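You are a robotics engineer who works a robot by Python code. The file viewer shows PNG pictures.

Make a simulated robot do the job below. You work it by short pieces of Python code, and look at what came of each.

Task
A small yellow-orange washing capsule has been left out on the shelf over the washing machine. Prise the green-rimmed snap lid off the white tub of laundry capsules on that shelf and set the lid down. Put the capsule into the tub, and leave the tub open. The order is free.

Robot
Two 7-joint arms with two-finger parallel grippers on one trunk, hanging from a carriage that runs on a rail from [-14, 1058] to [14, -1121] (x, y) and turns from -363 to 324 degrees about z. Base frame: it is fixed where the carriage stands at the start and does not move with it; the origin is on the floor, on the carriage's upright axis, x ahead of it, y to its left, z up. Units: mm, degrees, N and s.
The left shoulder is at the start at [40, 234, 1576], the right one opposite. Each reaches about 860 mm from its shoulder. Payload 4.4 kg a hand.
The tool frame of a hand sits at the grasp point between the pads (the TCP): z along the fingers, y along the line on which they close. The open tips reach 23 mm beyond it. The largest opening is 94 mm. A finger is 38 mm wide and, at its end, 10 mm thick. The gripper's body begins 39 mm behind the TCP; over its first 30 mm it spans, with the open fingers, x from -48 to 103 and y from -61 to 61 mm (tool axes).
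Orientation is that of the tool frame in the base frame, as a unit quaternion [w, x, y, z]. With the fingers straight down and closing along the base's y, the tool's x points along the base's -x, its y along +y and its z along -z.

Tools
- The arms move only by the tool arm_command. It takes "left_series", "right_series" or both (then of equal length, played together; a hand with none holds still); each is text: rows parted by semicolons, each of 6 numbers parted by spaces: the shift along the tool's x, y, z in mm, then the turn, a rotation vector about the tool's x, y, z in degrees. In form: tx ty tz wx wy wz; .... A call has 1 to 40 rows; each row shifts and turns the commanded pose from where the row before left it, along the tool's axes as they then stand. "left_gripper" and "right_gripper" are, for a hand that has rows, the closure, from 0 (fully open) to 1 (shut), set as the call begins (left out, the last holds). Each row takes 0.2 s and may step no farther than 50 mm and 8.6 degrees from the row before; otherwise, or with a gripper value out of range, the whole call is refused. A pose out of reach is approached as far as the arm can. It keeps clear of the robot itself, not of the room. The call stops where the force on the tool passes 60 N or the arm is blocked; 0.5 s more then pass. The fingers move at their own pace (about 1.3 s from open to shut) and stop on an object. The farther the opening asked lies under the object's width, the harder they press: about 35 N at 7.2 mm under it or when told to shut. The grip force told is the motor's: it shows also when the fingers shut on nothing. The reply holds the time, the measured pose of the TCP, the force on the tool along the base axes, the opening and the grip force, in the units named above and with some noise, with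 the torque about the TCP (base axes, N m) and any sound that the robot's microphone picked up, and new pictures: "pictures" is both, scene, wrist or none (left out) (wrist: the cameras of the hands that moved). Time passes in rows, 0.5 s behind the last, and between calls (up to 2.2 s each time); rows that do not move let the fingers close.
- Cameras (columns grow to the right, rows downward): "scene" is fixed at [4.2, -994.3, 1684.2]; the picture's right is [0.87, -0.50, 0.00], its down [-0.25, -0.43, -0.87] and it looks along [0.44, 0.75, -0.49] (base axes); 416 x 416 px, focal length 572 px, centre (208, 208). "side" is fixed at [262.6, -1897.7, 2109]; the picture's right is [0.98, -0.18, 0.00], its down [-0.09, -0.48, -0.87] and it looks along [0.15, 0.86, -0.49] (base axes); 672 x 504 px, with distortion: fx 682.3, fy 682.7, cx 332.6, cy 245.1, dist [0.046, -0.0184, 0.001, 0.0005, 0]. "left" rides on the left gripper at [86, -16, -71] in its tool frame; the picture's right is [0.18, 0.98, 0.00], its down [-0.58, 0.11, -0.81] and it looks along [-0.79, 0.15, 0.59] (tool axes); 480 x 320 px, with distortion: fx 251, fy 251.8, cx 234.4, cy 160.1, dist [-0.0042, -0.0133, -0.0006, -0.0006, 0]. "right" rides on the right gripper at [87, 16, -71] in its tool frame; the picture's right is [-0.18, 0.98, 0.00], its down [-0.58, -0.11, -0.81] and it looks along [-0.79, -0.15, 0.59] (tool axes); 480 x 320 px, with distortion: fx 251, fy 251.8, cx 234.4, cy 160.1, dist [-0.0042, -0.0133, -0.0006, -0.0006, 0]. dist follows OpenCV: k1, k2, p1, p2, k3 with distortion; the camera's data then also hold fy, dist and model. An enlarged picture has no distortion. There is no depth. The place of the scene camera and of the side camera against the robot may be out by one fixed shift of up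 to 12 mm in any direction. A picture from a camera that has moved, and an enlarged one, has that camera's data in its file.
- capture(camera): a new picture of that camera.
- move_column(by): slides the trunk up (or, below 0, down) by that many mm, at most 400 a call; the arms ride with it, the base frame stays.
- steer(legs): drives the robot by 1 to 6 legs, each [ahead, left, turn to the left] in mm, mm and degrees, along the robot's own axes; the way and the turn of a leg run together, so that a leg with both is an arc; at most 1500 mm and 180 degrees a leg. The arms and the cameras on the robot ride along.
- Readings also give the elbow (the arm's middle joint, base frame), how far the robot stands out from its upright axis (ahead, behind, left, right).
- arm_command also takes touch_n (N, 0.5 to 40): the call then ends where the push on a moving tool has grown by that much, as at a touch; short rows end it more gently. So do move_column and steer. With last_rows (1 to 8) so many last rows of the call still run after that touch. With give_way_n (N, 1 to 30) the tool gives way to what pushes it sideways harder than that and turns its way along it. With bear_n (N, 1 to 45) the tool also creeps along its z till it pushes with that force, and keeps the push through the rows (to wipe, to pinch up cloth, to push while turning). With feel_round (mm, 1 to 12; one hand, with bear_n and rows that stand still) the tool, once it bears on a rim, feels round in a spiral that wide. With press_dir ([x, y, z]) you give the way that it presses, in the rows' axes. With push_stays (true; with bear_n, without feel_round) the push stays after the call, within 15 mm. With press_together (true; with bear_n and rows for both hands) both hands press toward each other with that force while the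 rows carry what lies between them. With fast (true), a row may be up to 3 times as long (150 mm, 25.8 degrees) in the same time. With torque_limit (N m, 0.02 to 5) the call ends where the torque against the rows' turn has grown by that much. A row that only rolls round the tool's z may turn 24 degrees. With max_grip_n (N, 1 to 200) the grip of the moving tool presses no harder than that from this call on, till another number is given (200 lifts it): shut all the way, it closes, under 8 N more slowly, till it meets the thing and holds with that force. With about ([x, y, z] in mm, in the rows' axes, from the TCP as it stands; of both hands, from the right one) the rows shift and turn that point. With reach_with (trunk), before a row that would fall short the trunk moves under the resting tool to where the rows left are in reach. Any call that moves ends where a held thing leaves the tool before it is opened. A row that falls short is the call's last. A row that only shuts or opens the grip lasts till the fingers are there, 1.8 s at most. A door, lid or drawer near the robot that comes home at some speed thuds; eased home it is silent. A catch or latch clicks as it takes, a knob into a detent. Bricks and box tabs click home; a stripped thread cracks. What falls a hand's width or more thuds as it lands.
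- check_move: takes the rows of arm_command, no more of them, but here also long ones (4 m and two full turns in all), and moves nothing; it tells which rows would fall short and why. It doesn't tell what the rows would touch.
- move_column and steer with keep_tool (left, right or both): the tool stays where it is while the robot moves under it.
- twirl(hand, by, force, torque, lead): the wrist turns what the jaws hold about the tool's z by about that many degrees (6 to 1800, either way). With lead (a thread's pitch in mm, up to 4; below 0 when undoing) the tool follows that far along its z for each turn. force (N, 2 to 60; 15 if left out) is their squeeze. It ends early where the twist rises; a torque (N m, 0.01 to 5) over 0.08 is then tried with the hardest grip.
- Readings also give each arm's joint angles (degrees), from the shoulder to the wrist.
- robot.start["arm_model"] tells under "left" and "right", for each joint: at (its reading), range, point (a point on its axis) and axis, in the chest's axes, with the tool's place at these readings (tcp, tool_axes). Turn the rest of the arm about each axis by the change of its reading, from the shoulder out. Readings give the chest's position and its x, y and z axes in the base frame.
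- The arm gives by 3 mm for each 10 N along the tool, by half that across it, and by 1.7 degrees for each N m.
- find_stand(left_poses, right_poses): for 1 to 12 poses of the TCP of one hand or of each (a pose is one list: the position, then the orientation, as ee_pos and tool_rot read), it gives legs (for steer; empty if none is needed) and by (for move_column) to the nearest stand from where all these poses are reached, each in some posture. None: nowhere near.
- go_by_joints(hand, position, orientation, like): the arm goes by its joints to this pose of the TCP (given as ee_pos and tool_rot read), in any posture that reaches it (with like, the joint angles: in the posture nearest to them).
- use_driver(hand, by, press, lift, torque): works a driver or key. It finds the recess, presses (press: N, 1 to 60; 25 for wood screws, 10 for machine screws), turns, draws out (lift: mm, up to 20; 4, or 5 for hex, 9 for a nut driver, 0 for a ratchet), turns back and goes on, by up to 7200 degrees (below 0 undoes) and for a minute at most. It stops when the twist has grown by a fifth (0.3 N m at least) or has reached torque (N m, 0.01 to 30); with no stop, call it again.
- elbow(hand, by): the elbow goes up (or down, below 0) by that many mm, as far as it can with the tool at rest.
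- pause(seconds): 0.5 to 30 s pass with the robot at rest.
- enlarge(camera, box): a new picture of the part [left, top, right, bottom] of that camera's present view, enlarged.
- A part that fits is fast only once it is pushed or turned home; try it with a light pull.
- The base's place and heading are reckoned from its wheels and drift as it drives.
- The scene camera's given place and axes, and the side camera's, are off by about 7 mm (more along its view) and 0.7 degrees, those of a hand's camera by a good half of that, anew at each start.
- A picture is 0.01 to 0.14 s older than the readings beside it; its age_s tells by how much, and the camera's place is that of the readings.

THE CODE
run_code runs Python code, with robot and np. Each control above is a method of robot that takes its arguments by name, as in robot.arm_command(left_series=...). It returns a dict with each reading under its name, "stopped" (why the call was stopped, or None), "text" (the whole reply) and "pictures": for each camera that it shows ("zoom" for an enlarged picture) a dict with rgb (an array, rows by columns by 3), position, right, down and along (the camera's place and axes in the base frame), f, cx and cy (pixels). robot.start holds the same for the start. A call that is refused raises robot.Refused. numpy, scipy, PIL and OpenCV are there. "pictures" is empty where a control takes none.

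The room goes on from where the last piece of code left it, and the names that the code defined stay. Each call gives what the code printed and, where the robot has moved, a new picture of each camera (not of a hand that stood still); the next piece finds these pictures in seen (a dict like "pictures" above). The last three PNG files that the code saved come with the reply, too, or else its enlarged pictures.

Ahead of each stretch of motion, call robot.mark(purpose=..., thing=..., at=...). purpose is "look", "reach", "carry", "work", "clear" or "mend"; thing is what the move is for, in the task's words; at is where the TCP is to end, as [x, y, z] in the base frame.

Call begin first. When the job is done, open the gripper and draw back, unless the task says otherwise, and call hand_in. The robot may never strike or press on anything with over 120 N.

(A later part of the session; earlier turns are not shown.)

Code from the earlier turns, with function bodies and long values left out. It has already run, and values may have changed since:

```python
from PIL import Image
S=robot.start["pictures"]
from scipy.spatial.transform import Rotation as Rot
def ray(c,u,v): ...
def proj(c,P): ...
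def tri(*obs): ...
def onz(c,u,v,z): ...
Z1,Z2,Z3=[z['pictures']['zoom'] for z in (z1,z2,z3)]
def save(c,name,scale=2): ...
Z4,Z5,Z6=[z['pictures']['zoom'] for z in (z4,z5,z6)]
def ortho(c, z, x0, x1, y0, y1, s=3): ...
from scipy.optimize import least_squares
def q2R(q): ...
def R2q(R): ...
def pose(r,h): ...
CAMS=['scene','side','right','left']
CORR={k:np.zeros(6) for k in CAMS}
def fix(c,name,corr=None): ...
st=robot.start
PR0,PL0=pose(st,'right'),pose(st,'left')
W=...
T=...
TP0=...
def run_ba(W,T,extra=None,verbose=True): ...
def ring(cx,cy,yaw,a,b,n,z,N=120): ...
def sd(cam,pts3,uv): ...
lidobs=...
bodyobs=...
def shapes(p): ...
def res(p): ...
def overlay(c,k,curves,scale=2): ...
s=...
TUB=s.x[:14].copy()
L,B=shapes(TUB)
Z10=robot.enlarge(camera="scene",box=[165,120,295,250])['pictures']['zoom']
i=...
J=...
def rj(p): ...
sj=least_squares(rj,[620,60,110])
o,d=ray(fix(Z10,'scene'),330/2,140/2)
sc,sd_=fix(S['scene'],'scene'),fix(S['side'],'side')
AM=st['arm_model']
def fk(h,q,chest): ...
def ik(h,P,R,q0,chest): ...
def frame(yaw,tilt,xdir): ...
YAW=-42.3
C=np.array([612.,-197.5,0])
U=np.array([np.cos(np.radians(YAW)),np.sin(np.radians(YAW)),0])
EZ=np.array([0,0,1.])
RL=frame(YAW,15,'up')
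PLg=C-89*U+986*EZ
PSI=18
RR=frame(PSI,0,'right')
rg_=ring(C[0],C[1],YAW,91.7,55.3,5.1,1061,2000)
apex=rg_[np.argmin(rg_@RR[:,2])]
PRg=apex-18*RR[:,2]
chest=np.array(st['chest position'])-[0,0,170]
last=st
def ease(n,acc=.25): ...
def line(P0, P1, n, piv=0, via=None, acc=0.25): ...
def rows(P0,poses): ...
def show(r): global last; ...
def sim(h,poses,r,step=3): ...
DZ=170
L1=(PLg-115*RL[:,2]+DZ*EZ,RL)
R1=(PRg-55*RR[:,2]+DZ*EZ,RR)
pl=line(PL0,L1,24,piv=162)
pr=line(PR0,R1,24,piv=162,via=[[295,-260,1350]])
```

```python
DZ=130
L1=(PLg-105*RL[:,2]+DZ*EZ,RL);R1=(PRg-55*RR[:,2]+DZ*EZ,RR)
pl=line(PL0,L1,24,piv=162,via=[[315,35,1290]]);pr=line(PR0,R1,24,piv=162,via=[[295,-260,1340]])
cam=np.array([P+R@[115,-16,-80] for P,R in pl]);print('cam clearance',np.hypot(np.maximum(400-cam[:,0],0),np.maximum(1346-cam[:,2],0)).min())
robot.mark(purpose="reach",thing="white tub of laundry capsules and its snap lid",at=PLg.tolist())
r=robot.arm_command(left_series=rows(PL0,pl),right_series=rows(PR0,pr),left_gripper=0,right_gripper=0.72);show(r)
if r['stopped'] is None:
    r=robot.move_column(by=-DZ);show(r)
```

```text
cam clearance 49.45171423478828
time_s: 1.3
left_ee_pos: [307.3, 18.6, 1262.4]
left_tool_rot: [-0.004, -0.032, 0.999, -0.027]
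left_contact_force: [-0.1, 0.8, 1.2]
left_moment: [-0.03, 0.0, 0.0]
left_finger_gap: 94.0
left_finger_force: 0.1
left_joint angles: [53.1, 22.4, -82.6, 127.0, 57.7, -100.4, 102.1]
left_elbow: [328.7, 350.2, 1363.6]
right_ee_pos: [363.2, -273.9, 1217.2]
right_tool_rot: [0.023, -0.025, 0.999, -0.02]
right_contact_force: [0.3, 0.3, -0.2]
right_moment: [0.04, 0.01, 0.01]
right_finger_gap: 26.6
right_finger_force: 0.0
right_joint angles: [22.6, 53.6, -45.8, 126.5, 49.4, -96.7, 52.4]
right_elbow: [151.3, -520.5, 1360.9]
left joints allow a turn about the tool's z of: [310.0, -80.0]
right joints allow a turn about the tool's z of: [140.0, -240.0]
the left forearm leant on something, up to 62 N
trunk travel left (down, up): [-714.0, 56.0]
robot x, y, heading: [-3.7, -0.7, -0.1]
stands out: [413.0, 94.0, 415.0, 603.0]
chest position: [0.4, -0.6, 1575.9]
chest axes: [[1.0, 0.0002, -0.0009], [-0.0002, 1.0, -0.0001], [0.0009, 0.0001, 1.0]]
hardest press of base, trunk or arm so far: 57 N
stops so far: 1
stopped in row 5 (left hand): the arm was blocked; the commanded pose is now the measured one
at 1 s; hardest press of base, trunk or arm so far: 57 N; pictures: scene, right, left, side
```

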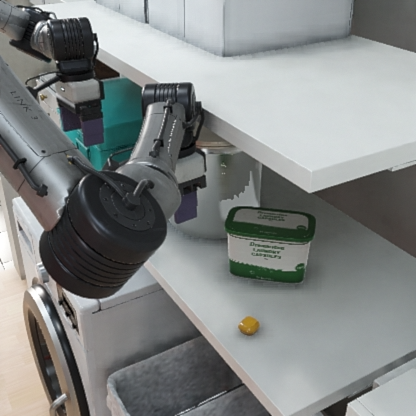

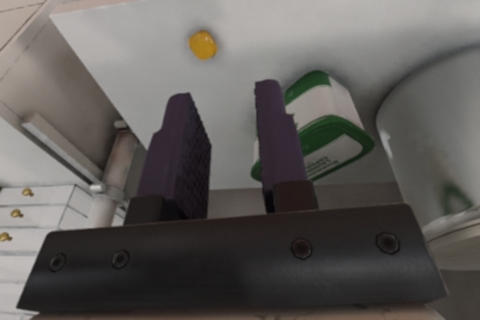

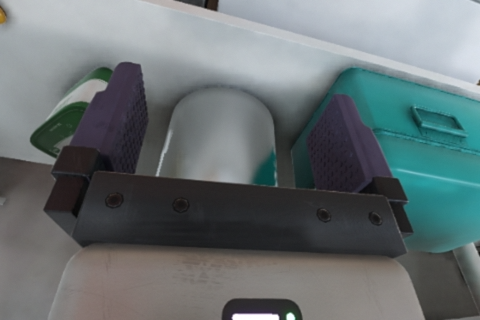

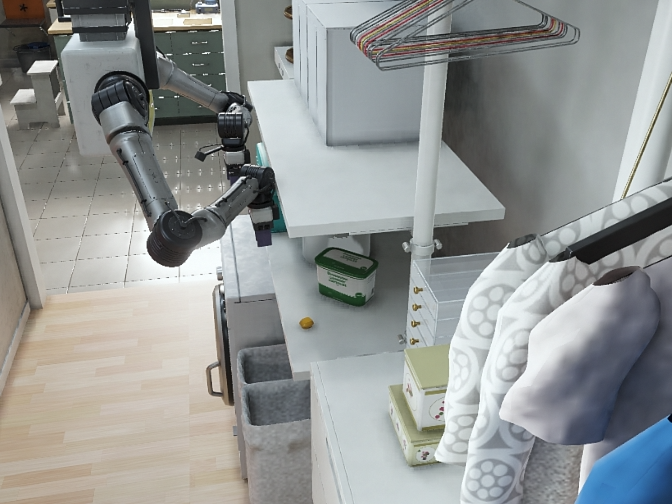

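```python
seen1=dict(seen);r_1=last
Z12=robot.enlarge(camera="right",box=[230,60,410,190])['pictures']['zoom']
robot.mark(purpose="mend",thing="left forearm away from the upper shelf",at=last['left_ee_pos'])
r=robot.elbow(hand="left",by=-60);show(r)
if r['stopped'] is None and r['left_elbow'][0]<310:
    P=pose(r,'right');pr=line(P,R1,22,piv=162,via=[[295,-260,1340]])
    robot.mark(purpose="reach",thing="green-rimmed snap lid",at=(PRg-55*RR[:,2]).tolist())
    r=robot.arm_command(right_series=rows(P,pr));show(r)
    if r['stopped'] is None and r['left_elbow'][0]<310:
        r=robot.move_column(by=-DZ);show(r)
```

```text
time_s: 2.5
left_ee_pos: [308.0, 18.4, 1263.1]
left_tool_rot: [-0.003, -0.032, 0.999, -0.027]
left_contact_force: [-0.4, -0.3, -0.2]
left_moment: [0.02, -0.02, -0.03]
left_finger_gap: 94.0
left_finger_force: 0.1
left_joint angles: [40.2, 19.5, -69.8, 126.8, 50.2, -111.6, 93.4]
left_elbow: [282.6, 334.3, 1306.0]
right_ee_pos: [364.3, -273.4, 1218.1]
right_tool_rot: [0.024, -0.025, 0.999, -0.02]
right_contact_force: [-1.2, -0.4, -0.1]
right_moment: [-0.02, -0.01, -0.02]
right_finger_gap: 26.6
right_finger_force: 0.0
right_joint angles: [22.5, 53.5, -46.0, 126.4, 49.2, -96.6, 52.4]
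right_elbow: [153.6, -521.8, 1363.6]
the left forearm leant on something, up to 8 N
trunk travel left (down, up): [-714.0, 56.0]
robot x, y, heading: [-3.7, -0.8, -0.1]
stands out: [413.0, 94.0, 405.0, 602.0]
chest position: [0.4, -0.4, 1576.1]
chest axes: [[1.0, 0.0, -0.0001], [0.0, 1.0, 0.0], [0.0001, 0.0, 1.0]]
hardest press of base, trunk or arm so far: 57 N
stops so far: 1
time_s: 7.2
left_ee_pos: [308.3, 18.6, 1263.2]
left_tool_rot: [-0.003, -0.032, 0.999, -0.027]
left_contact_force: [0.1, -0.4, 0.7]
left_moment: [0.0, 0.02, -0.05]
left_finger_gap: 94.0
left_finger_force: 0.0
left_joint angles: [39.6, 19.3, -69.2, 126.8, 49.7, -112.1, 92.9]
left_elbow: [279.0, 328.7, 1304.5]
right_ee_pos: [450.2, -201.8, 1190.4]
right_tool_rot: [0.571, -0.571, 0.415, -0.419]
right_contact_force: [0.2, -0.2, -0.2]
right_moment: [0.03, 0.01, 0.04]
right_finger_gap: 26.6
right_finger_force: 0.0
right_joint angles: [21.9, 50.1, -74.5, 107.9, -74.6, -49.2, 29.9]
right_elbow: [147.2, -501.8, 1336.5]
right joints allow a turn about the tool's z of: [150.0, -210.0]
trunk travel left (down, up): [-714.0, 56.0]
robot x, y, heading: [-3.7, -0.8, -0.1]
stands out: [479.0, 94.0, 405.0, 579.0]
chest position: [0.5, -0.3, 1576.3]
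chest axes: [[1.0, 0.0, 0.0], [0.0, 1.0, 0.0001], [0.0, -0.0001, 1.0]]
hardest press of base, trunk or arm so far: 57 N
stops so far: 1
time_s: 9.4
left_ee_pos: [308.3, 19.2, 1132.2]
left_tool_rot: [-0.003, -0.032, 0.999, -0.027]
left_contact_force: [0.0, -0.3, -0.3]
left_moment: [0.0, -0.01, 0.02]
left_finger_gap: 94.0
left_finger_force: 0.0
left_joint angles: [39.7, 19.3, -69.2, 126.9, 49.9, -112.1, 93.0]
left_elbow: [282.2, 330.5, 1173.6]
right_ee_pos: [451.0, -202.5, 1061.2]
right_tool_rot: [0.571, -0.571, 0.415, -0.419]
right_contact_force: [-0.1, -0.1, 0.5]
right_moment: [-0.03, 0.02, -0.02]
right_finger_gap: 26.6
right_finger_force: 0.1
right_joint angles: [22.6, 50.4, -75.3, 108.1, -74.1, -49.6, 29.8]
right_elbow: [148.6, -505.7, 1205.9]
trunk travel left (down, up): [-584.0, 186.0]
robot x, y, heading: [-3.7, -0.8, -0.1]
stands out: [479.0, 94.0, 405.0, 579.0]
chest position: [0.6, 0.3, 1445.2]
chest axes: [[1.0, 0.0, 0.0], [0.0, 1.0, 0.0], [0.0, 0.0, 1.0]]
hardest press of base, trunk or arm so far: 57 N
stops so far: 1
at 9 s; hardest press of base, trunk or arm so far: 57 N; pictures: scene, right, left, side, 017_zoom.png
```

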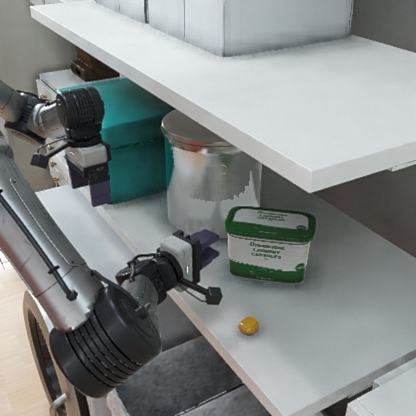

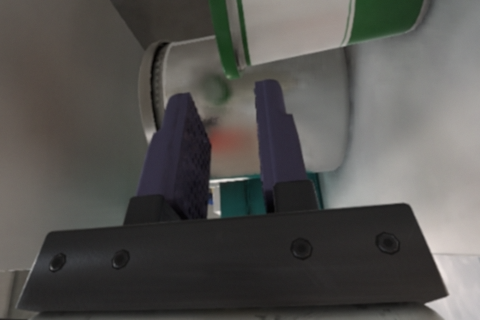

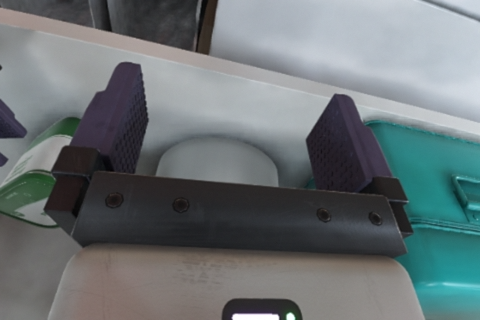

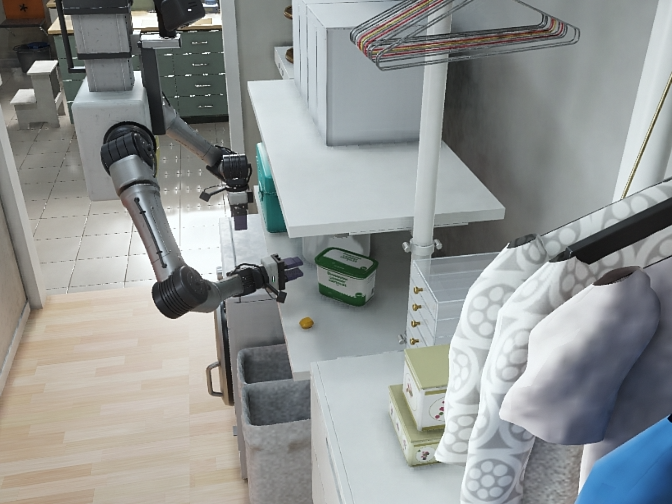

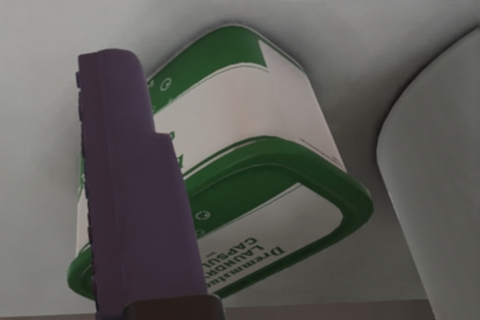

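```python
seen2=dict(seen);r_2=last
Z13=robot.enlarge(camera="right",box=[165,0,330,110])['pictures']['zoom']
Z14=robot.enlarge(camera="right",box=[320,0,450,87])['pictures']['zoom']
Z15=robot.enlarge(camera="left",box=[0,105,195,235])['pictures']['zoom']
def box(x0,x1,y0,y1,z0,z1,s=6):
    g=[np.linspace(a,b,max(2,int((b-a)/s)+1)) for a,b in((x0,x1),(y0,y1),(z0,z1))]
    P=np.stack(np.meshgrid(*g),-1).reshape(-1,3)
    m=(P[:,0]==x0)|(P[:,0]==x1)|(P[:,1]==y0)|(P[:,1]==y1)|(P[:,2]==z0)|(P[:,2]==z1);return P[m]
def hand(h,P,gap):
    g=gap/2;cy=16 if h=='right' else -16
    X=np.vstack([box(-19,19,g,g+10,2,23),box(-19,19,-g-10,-g,2,23),box(-19,19,g,g+14,-28,2),box(-19,19,-g-14,-g,-28,2),box(-20,20,g,g+16,-50,-28),box(-20,20,-g-16,-g,-50,-28),box(-27,27,-48,48,-100,-39),box(-48,-27,-25,25,-100,-58),box(78,118,cy-16,cy+16,-100,-55),box(30,80,cy-8,cy+8,-110,-85),box(-45,45,-45,45,-205,-100)])
    return X@P[1].T+P[0]
from scipy.spatial import cKDTree
def clear(A,B): return cKDTree(A).query(B)[0].min()
JAR=np.array([626.7,57.2])
def jarclear(X):
    X=X[X[:,2]<1205];return (np.linalg.norm(X[:,:2]-JAR,axis=1)-114).min()
P=pose(last,'left');L2=(PLg-55*RL[:,2],RL)
pl=line(P,L2,26,piv=162,via=[[310,60,1200],[320,80,1070]])
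HR=hand('right',pose(last,'right'),27)
print([(int(clear(HR,hand('left',p,94))),int(jarclear(hand('left',p,94))),int(hand('left',p,94)[:,2].min())) for p in pl])
sim('left',pl,last,5)
Image.fromarray(overlay(Z13,'right',[L[:120],L[240:],B[:120]])).save('a.png')
Image.fromarray(np.vstack([overlay(Z14,'right',[B[120:240]]),overlay(Z15,'left',[L[:120],L[240:],B[120:240]])])).save('b.png')
Image.fromarray(overlay(Z12,'right',[L[:120],L[240:],B[120:240]])).save('c.png')
```

```text
[(147, 157, 1104), (145, 158, 1100), (142, 158, 1093), (137, 158, 1083), (132, 156, 1071), (126, 153, 1058), (115, 148, 1042), (106, 141, 1028), (96, 136, 1015), (88, 133, 1004), (80, 130, 994), (74, 126, 985), (71, 121, 978), (74, 115, 972), (78, 104, 968), (81, 94, 965), (70, 82, 963), (60, 71, 962), (53, 59, 963), (46, 48, 965), (44, 39, 967), (39, 32, 969), (34, 27, 969), (33, 24, 968), (33, 22, 968), (32, 21, 968)]
0 [  39.5   19.3  -69.2  127.    49.7 -111.9   93.3] 0.0 tcp [ 308.    18.6 1131.1] elb [ 280.   330.9 1171.9] wr [ 309.    28.3 1292.8] cam [ 198.8   15.6 1212.1]
5 [ 30.3  20.3 -64.8 124.5  45.1 -99.4 100.3] 0.0 tcp [ 303.4   -2.8 1096.3] elb [ 234.1  338.4 1140.2] wr [ 310.1   40.6 1252.2] cam [ 203.2  -15.8 1187.4]
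10 [ 15.2  18.3 -54.5 115.7  39.5 -73.6 110.5] 0.0 tcp [ 325.1  -43.7 1045.4] elb [ 153.2  327.8 1098.9] wr [ 317.7   55.1 1173.5] cam [ 248.3  -61.9 1156.1]
15 [  5.6   9.5 -42.7 102.4  39.  -49.  118.6] 0.0 tcp [ 384.9  -75.5 1014.1] elb [  99.8  275.4 1076.3] wr [ 337.    51.7 1102.2] cam [ 331.8  -80.2 1139.2]
20 [  3.8  -4.2 -30.7  86.2  41.  -28.2 125.9] 0.0 tcp [ 469.2  -95.1 1001. ] elb [  92.2  191.4 1075.4] wr [ 371.9   23.3 1053.3] cam [ 430.9  -74.  1129.8]
25 [  5.3 -10.7 -25.2  78.7  41.6 -20.3 128.8] 0.0 tcp [ 506.9 -101.8 1000.2] elb [ 102.8  152.2 1083.8] wr [ 391.1    3.5 1042.2] cam [ 470.8  -69.  1127.2]
at 9 s; hardest press of base, trunk or arm so far: 57 N; pictures: a.png, b.png, c.png
```

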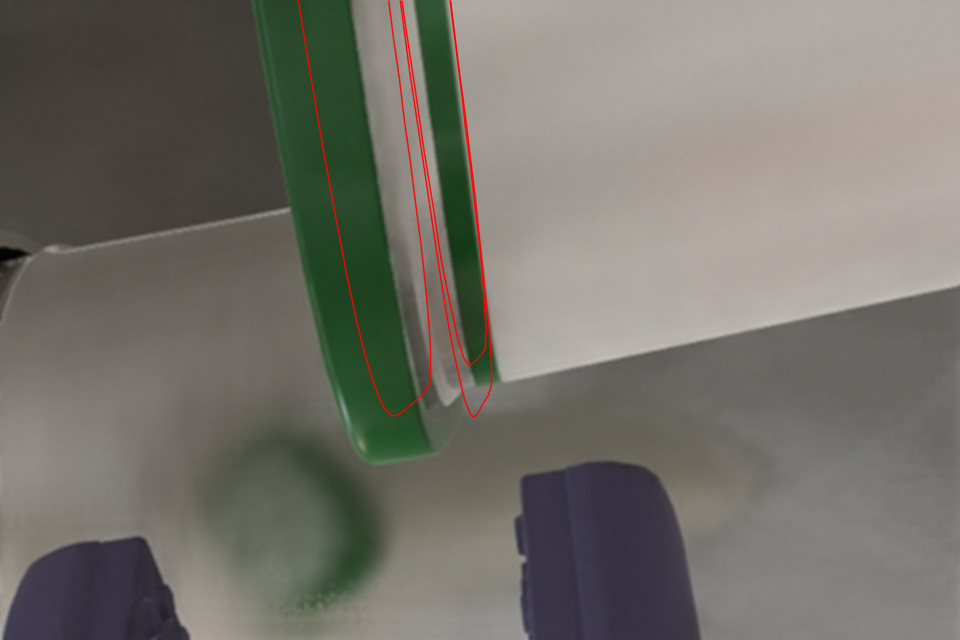

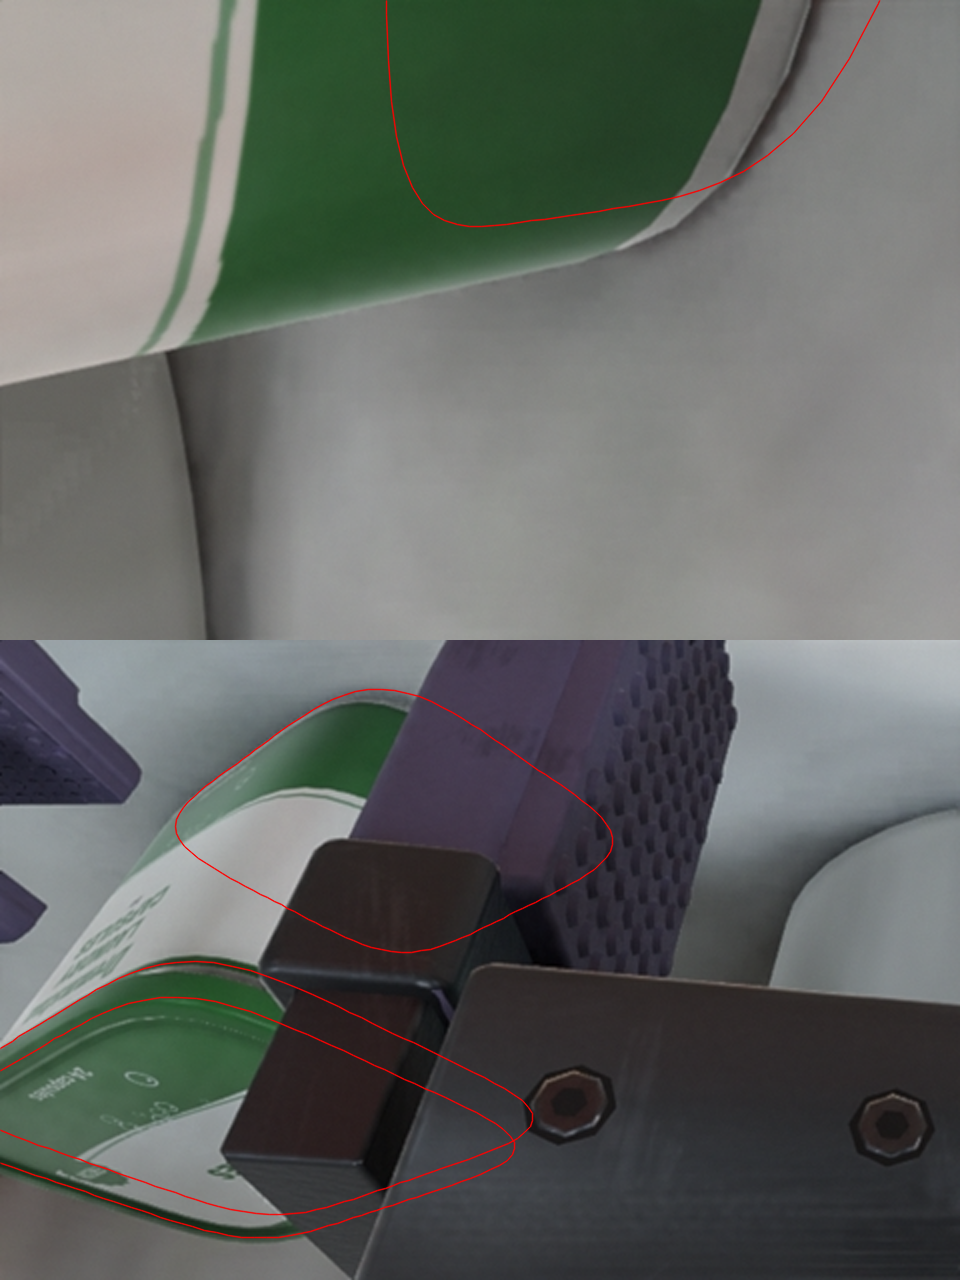

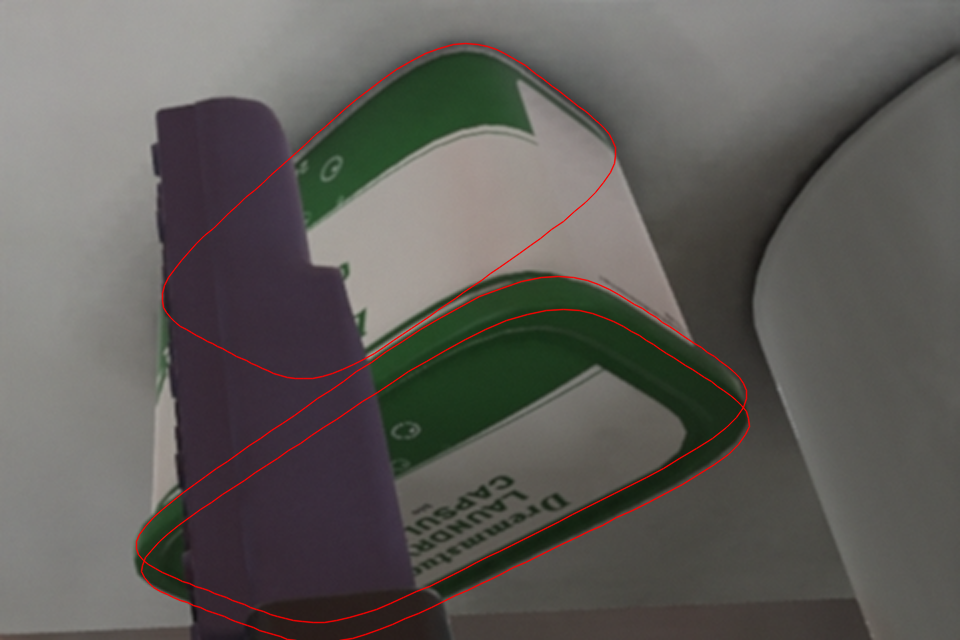

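```python
Z16=robot.enlarge(camera="right",box=[200,40,280,93])['pictures']['zoom']
im=Z16['rgb'][60:280,100:380].astype(float);im=np.clip((im-20)*1.5,0,255).astype(np.uint8)
Image.fromarray(im).resize((280*4,220*4),Image.LANCZOS).save('a.png')
Z17=robot.enlarge(camera="scene",box=[160,200,260,300])['pictures']['zoom'];save(Z17,'b.png')
Z18=robot.enlarge(camera="side",box=[240,230,352,314])['pictures']['zoom'];save(Z18,'c.png')
```

```text
at 9 s; hardest press of base, trunk or arm so far: 57 N; pictures: a.png, b.png, c.png
```

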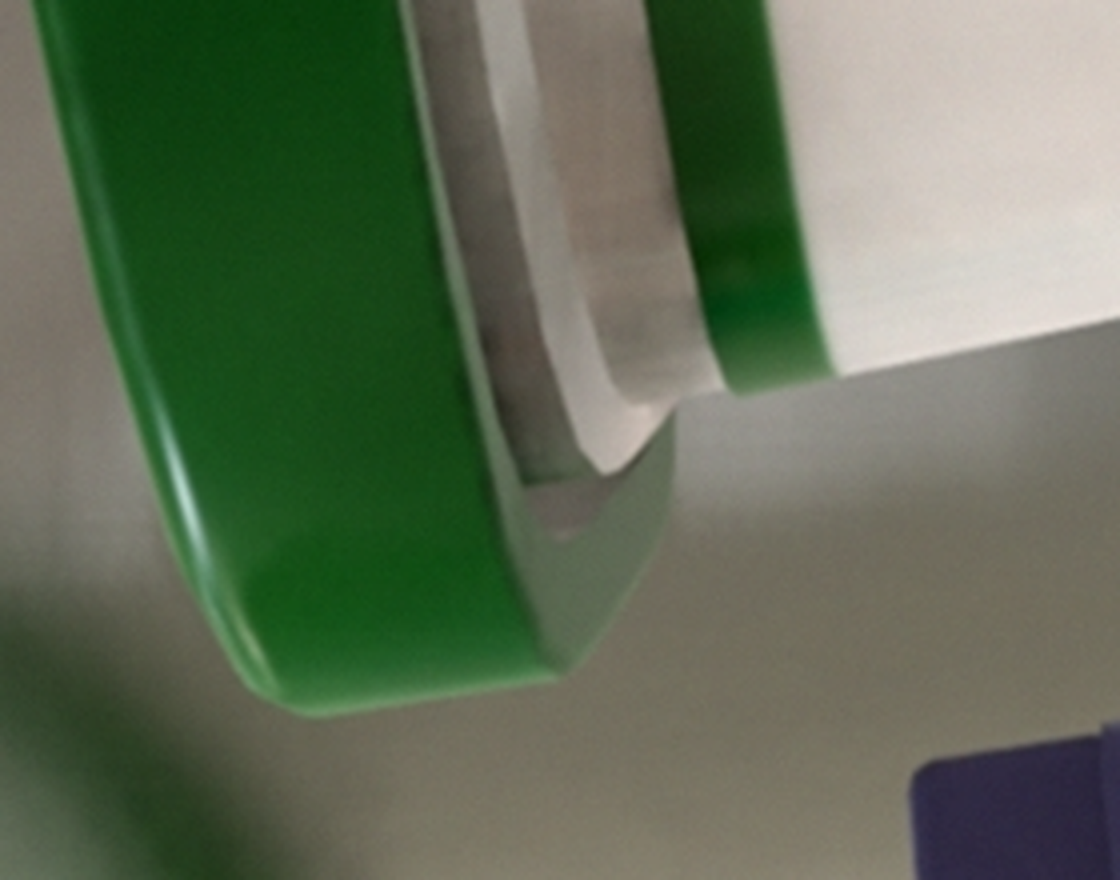

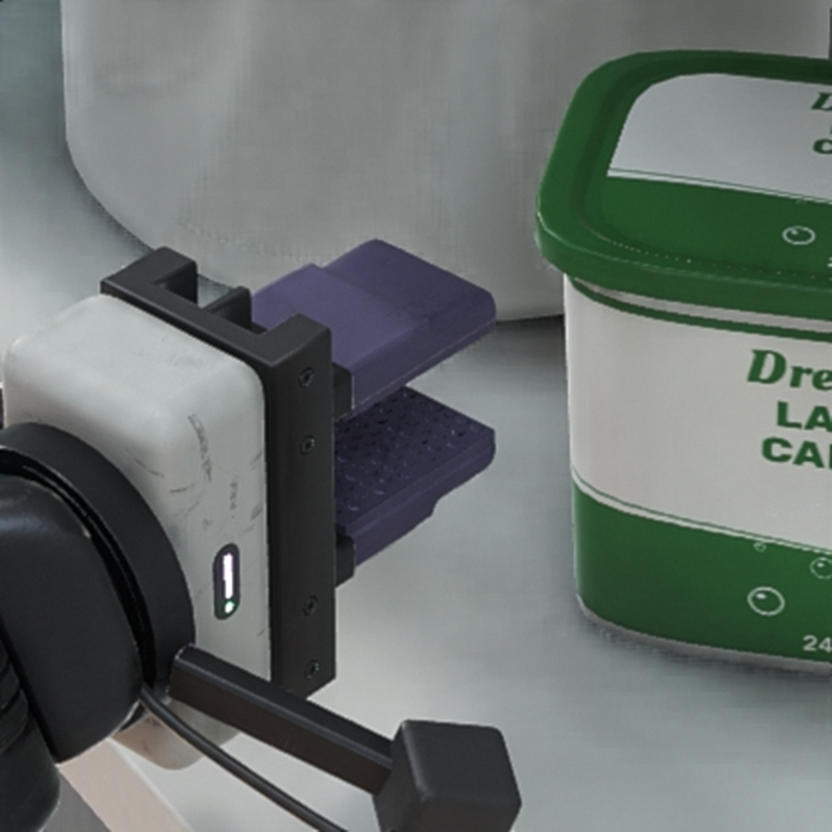

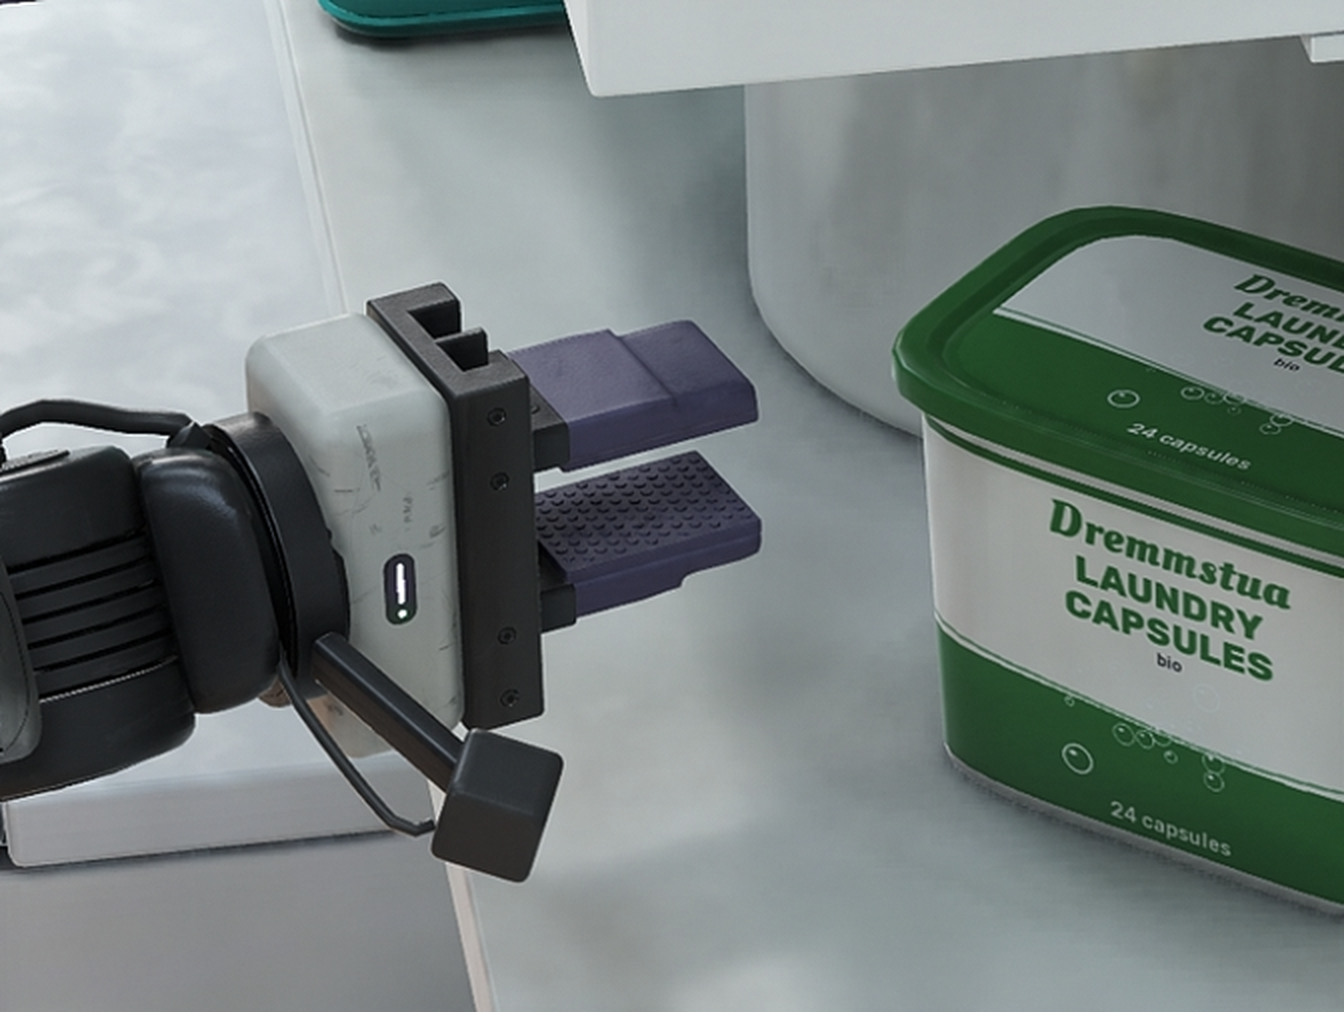

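```python
PR2=pose(r_2,'right')
TP0['padn']=([17.8,13.5,23],[.7,.4,.7])
for k,c,pts in(('scene',Z17,[(307,377),(308,444),(311,605),(312,667),(409,387),(492,429)]),('side',Z18,[(497,416),(501,482),(507,636),(510,698),(697,452),(760,518)])):
    for (n,sg),(u,v) in zip([('r1',(1,-1,1)),('r2',(1,-1,1)),('r2',(1,1,1)),('r1',(1,1,1)),('padn',(-1,1,1)),('padn',(1,1,1))],pts):
        T.append((n,sg,PR2,k,c,u/2,v/2,1.2))
W['bublid']+=[('right',Z12,405/2,430/2,1),('left',Z15,141/2,439/2,1)]
W['bubside']+=[('right',Z12,332/2,168/2,1)]
W['lab1']=[('right',Z12,519/2,80/2,1),('right',Z3,556/2,96/2,1),('left',Z4,627/2,110/2,1)]
W['lab2']=[('right',Z12,534/2,137/2,1),('right',Z3,570/2,141/2,1),('left',Z4,600/2,159/2,1)]
W['lab3']=[('right',Z12,600/2,366/2,1),('scene',Z5,250/2,362/2,1),('side',Z18,994/2,313/2,1)]
lidobs[4]=('right',Z3,[(128,257),(135,272),(210,293),(300,250)])
lidobs+=[('right',Z12,np.array([(135,548),(145,582),(180,601),(450,587),(600,516),(715,458),(745,420),(735,377),(705,352)])/2),
('right',Z13,np.array([(251,5),(270,110),(291,220),(312,325),(335,400),(352,448),(375,463),(410,458),(436,452),(458,420)])/2)]
bodyobs+=[('right',Z12,np.array([(340,113),(400,70),(465,46),(510,60),(600,123),(625,180),(660,260),(688,330)])/2),
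('right',Z13,np.array([(520,378),(700,340),(940,289)])/2),('right',Z14,np.array([(20,381),(300,320),(580,261),(675,226),(732,176),(790,70),(810,10)])/2),
('left',Z15,np.array([(10,385),(100,275),(180,185),(300,88),(365,55),(410,60)])/2)]
def shapes(p):
    cx,cy,yaw,a,b,n,zl,zh,at,bt,nb,ab,bb,z0=p
    return np.vstack([ring(cx,cy,yaw,a,b,n,zl),ring(cx,cy,yaw,a,b,n,zh-1.5),ring(cx,cy,yaw,a-1.2,b-1.2,n,zh)]),np.vstack([ring(cx,cy,yaw,at,bt,nb,zl),ring(cx,cy,yaw,ab,bb,nb,z0+5),ring(cx,cy,yaw,ab-1.5,bb-1.5,nb,z0)])
def joint(shape0):
    wn=list(W);tn=list(TP0)
    x0=np.concatenate([np.concatenate([CORR[k] for k in CAMS])]+[tri(*[(fix(o[1],o[0]),o[2],o[3]) for o in W[n]])[0] for n in wn]+[np.array(TP0[n][0],float) for n in tn]+[shape0])
    def un(x):
        o=24+3*len(wn)
        return {k:x[6*i:6*i+6] for i,k in enumerate(CAMS)},{n:x[24+3*i:27+3*i] for i,n in enumerate(wn)},{n:x[o+3*i:o+3*i+3] for i,n in enumerate(tn)},x[-14:]
    def res(x):
        c,w,t,p=un(x);r=[]
        for k in CAMS: r+=list(c[k]/(np.array([8,8,12,.5,.5,.5]) if k in('scene','side') else np.array([3,3,6,.3,.3,.3])))
        for n in wn:
            for k,cam,u,v,s in W[n]:
                s=np.hypot(s,cam['f']*0.0025 if k in('left','right') else 0);r+=list((proj(fix(cam,k,c),w[n])[0]-[u,v])/s)
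        for n,sg,P,k,cam,u,v,s in T:
            X=P[0]+P[1]@(t[n]*sg);s=np.hypot(s,0.5*cam['f']/np.linalg.norm(X-cam['position']));r+=list((proj(fix(cam,k,c),X)[0]-[u,v])/s)
        for n in tn: r+=list((t[n]-TP0[n][0])/TP0[n][1])
        r+=[(w['freshlid'][2]-w['bublid'][2])/.3,(w['lab3'][2]-w['bublid'][2])/.3,(p[5]-p[10])/.2]
        for obs,X in zip((lidobs,bodyobs),shapes(p)):
            for k,cam,uv in obs:
                cc=fix(cam,k,c);r+=list(sd(cc,X,uv)*np.linalg.norm(X.mean(0)-cc['position'])/cc['f']/(0.4 if k=='scene' else 1.))
        return np.array(r)
    s=least_squares(res,x0,loss='soft_l1',f_scale=2,max_nfev=30);c,w,t,p=un(s.x)
    print(s.cost,len(s.fun),abs(s.fun).max())
    for k in c: print(k,np.round(c[k],2).tolist())
    print(w,t);print(dict(zip('cx,cy,yaw,a,b,n,zl,zh,at,bt,nb,ab,bb,z0'.split(','),np.round(p,1).tolist())),np.sqrt(np.diag(np.linalg.inv(s.jac.T@s.jac)))[-14:])
    return c,w,t,p
c_,w_,t_,TUB=joint(TUB);CORR.update(c_);L,B=shapes(TUB)
Image.fromarray(np.vstack([overlay(Z13,'right',[L[:120],L[240:],B[:120]]),overlay(Z12,'right',[L[:120],L[240:],B[240:]])])).save('a.png')
```

```text
83.07913012797061 341 7.264184470348516
scene [-2.15, 17.75, 6.47, -0.04, -0.09, -0.06]
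side [5.59, 14.74, 12.61, 0.14, -0.16, -0.29]
right [0.83, -3.38, 6.49, 0.06, 0.56, 0.17]
left [-1.95, 3.96, -8.87, -0.63, 0.11, 0.24]
{'caps': array([ 468.7, -333.9,  959.1]), 'freshlid': array([ 649.9, -245. , 1066.7]), 'bublid': array([ 569.7, -201.5, 1066.8]), 'bubside': array([ 556.8, -213.4,  971. ]), 'freshside': array([ 631.6, -274.4,  994.1]), 'bio': array([ 576.7, -231.4, 1008.7]), 'uptop': array([ 409.2, -530.7, 1371.2]), 'upbot': array([ 409. , -532. , 1343.4]), 'lowc': array([ 409.3, -526. ,  947.8]), 'lab1': array([ 534.8, -158.1,  963.9]), 'lab2': array([ 534. , -158.8,  989.6]), 'lab3': array([ 545.1, -154.6, 1066.7])} {'scr': array([  9.8,  61.6, -31.8]), 'tip': array([ 0. , 56. , 23.1]), 'r1': array([ 25.5,  39.3, -47.6]), 'r2': array([ 25.6,  21.6, -47.7]), 'pad': array([18. , 47.6, 23. ]), 'padn': array([16.8, 13.6, 23.2])}
{'cx': 609.4, 'cy': -195.3, 'yaw': -41.8, 'a': 90.8, 'b': 54.7, 'n': 4.9, 'zl': 1058.8, 'zh': 1068.0, 'at': 84.6, 'bt': 53.9, 'nb': 4.6, 'ab': 79.6, 'bb': 48.5, 'z0': 948.7} [0.6 0.6 0.2 0.3 0.4 0.1 0.4 0.3 0.3 1.  0.2 0.3 0.5 0.6]
at 9 s; hardest press of base, trunk or arm so far: 57 N; pictures: a.png
```

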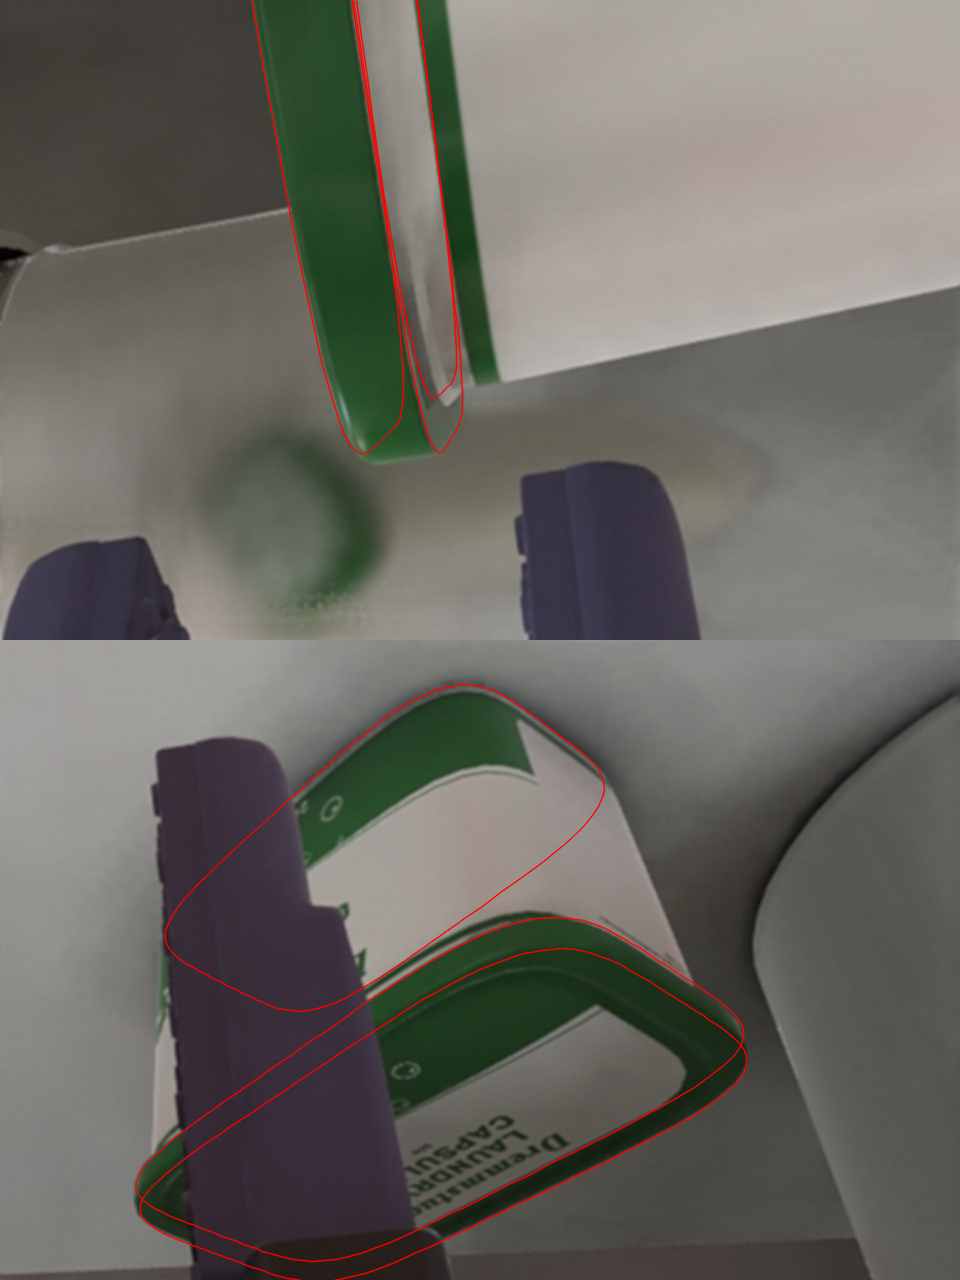

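```python
YAW=-42.0;C=np.array([609.5,-195.5,0]);U=np.array([np.cos(np.radians(YAW)),np.sin(np.radians(YAW)),0]);V=np.array([-U[1],U[0],0])
RL=frame(YAW,13,'up');PLg=C-86*U+991*EZ
P=pose(last,'left');L2=(PLg-32*U+5*EZ,RL)
pl=line(P,L2,28,piv=162,via=[[310,60,1200],[315,85,1070]])
print([(int(clear(HR,hand('left',p,94))),int(jarclear(hand('left',p,94))),int(hand('left',p,94)[:,2].min())) for p in pl[14:]+[(PLg,RL)]])
ck=robot.check_move(left_series=rows(P,pl));print(ck['text'])
if 'every row' in ck['text']:
    robot.mark(purpose="reach",thing="white tub of laundry capsules",at=PLg.tolist())
    r=robot.arm_command(left_series=rows(P,pl));show(r)
```

```text
[(71, 116, 973), (75, 106, 969), (78, 95, 966), (69, 85, 964), (58, 74, 963), (51, 63, 963), (41, 52, 963), (42, 42, 965), (37, 35, 965), (33, 30, 964), (30, 26, 963), (29, 24, 962), (30, 22, 962), (30, 22, 962), (26, 23, 957)]
every row is in reach
time_s: 15.5
left_ee_pos: [521.9, -117.1, 994.9]
left_tool_rot: [0.222, 0.733, -0.281, 0.579]
left_contact_force: [-1.1, 0.5, -0.4]
left_moment: [0.01, 0.0, 0.05]
left_finger_gap: 94.0
left_finger_force: 0.0
left_joint angles: [10.3, -8.9, -30.8, 72.1, 44.5, -13.2, 131.8]
left_elbow: [129.3, 163.5, 1091.5]
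right_ee_pos: [451.0, -201.6, 1061.2]
right_tool_rot: [0.572, -0.57, 0.416, -0.418]
right_contact_force: [0.3, -0.2, -0.3]
right_moment: [0.0, 0.01, -0.02]
right_finger_gap: 26.6
right_finger_force: 0.1
right_joint angles: [22.6, 50.3, -75.3, 108.0, -74.2, -49.6, 29.9]
right_elbow: [148.2, -504.5, 1206.2]
left joints allow a turn about the tool's z of: [360.0, -10.0]
trunk travel left (down, up): [-584.0, 186.0]
robot x, y, heading: [-3.7, -0.8, -0.1]
stands out: [580.0, 94.0, 300.0, 580.0]
chest position: [0.5, 0.1, 1445.3]
chest axes: [[1.0, 0.0, -0.0001], [0.0, 1.0, -0.0002], [0.0001, 0.0002, 1.0]]
hardest press of base, trunk or arm so far: 57 N
stops so far: 1
at 15 s; hardest press of base, trunk or arm so far: 57 N; pictures: scene, left, side
```

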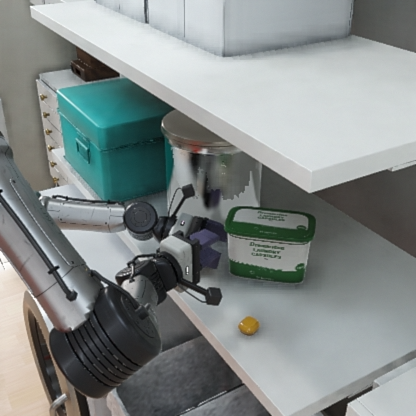

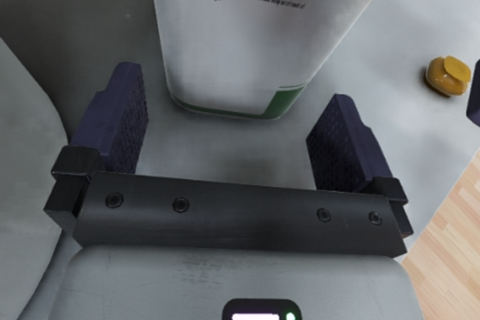

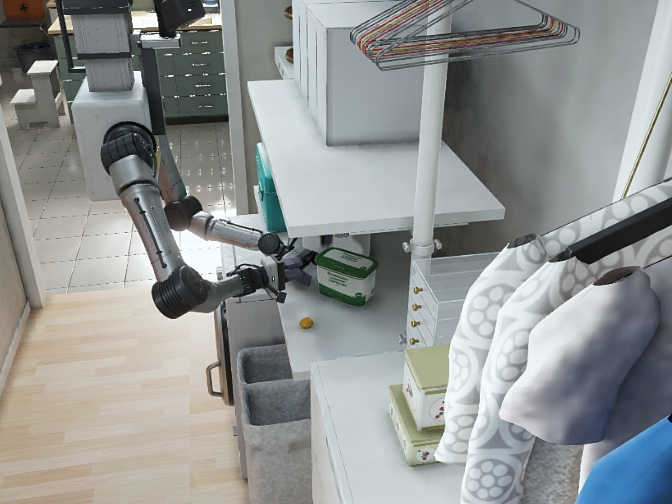

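```python
r_3=last;seen3=dict(seen)
Z19=robot.enlarge(camera="left",box=[120,0,390,180])['pictures']['zoom']
Z20=robot.enlarge(camera="left",box=[390,45,480,105])['pictures']['zoom']
mid=ring(TUB[0],TUB[1],TUB[2],82,49.2,4.8,1003)
Image.fromarray(overlay(Z19,'left',[B[240:],mid],3)).save('a.png');save(Z20,'b.png')
Z21=robot.enlarge(camera="scene",box=[214,290,284,360])['pictures']['zoom']
ims=[ortho(fix(c,k),971,425,515,-380,-290,5) for c,k in((Z21,'scene'),(Z2,'side'),(Z20,'left'))]
Image.fromarray(np.hstack(ims)).save('c.png')
```

```text
at 15 s; hardest press of base, trunk or arm so far: 57 N; pictures: a.png, b.png, c.png
```

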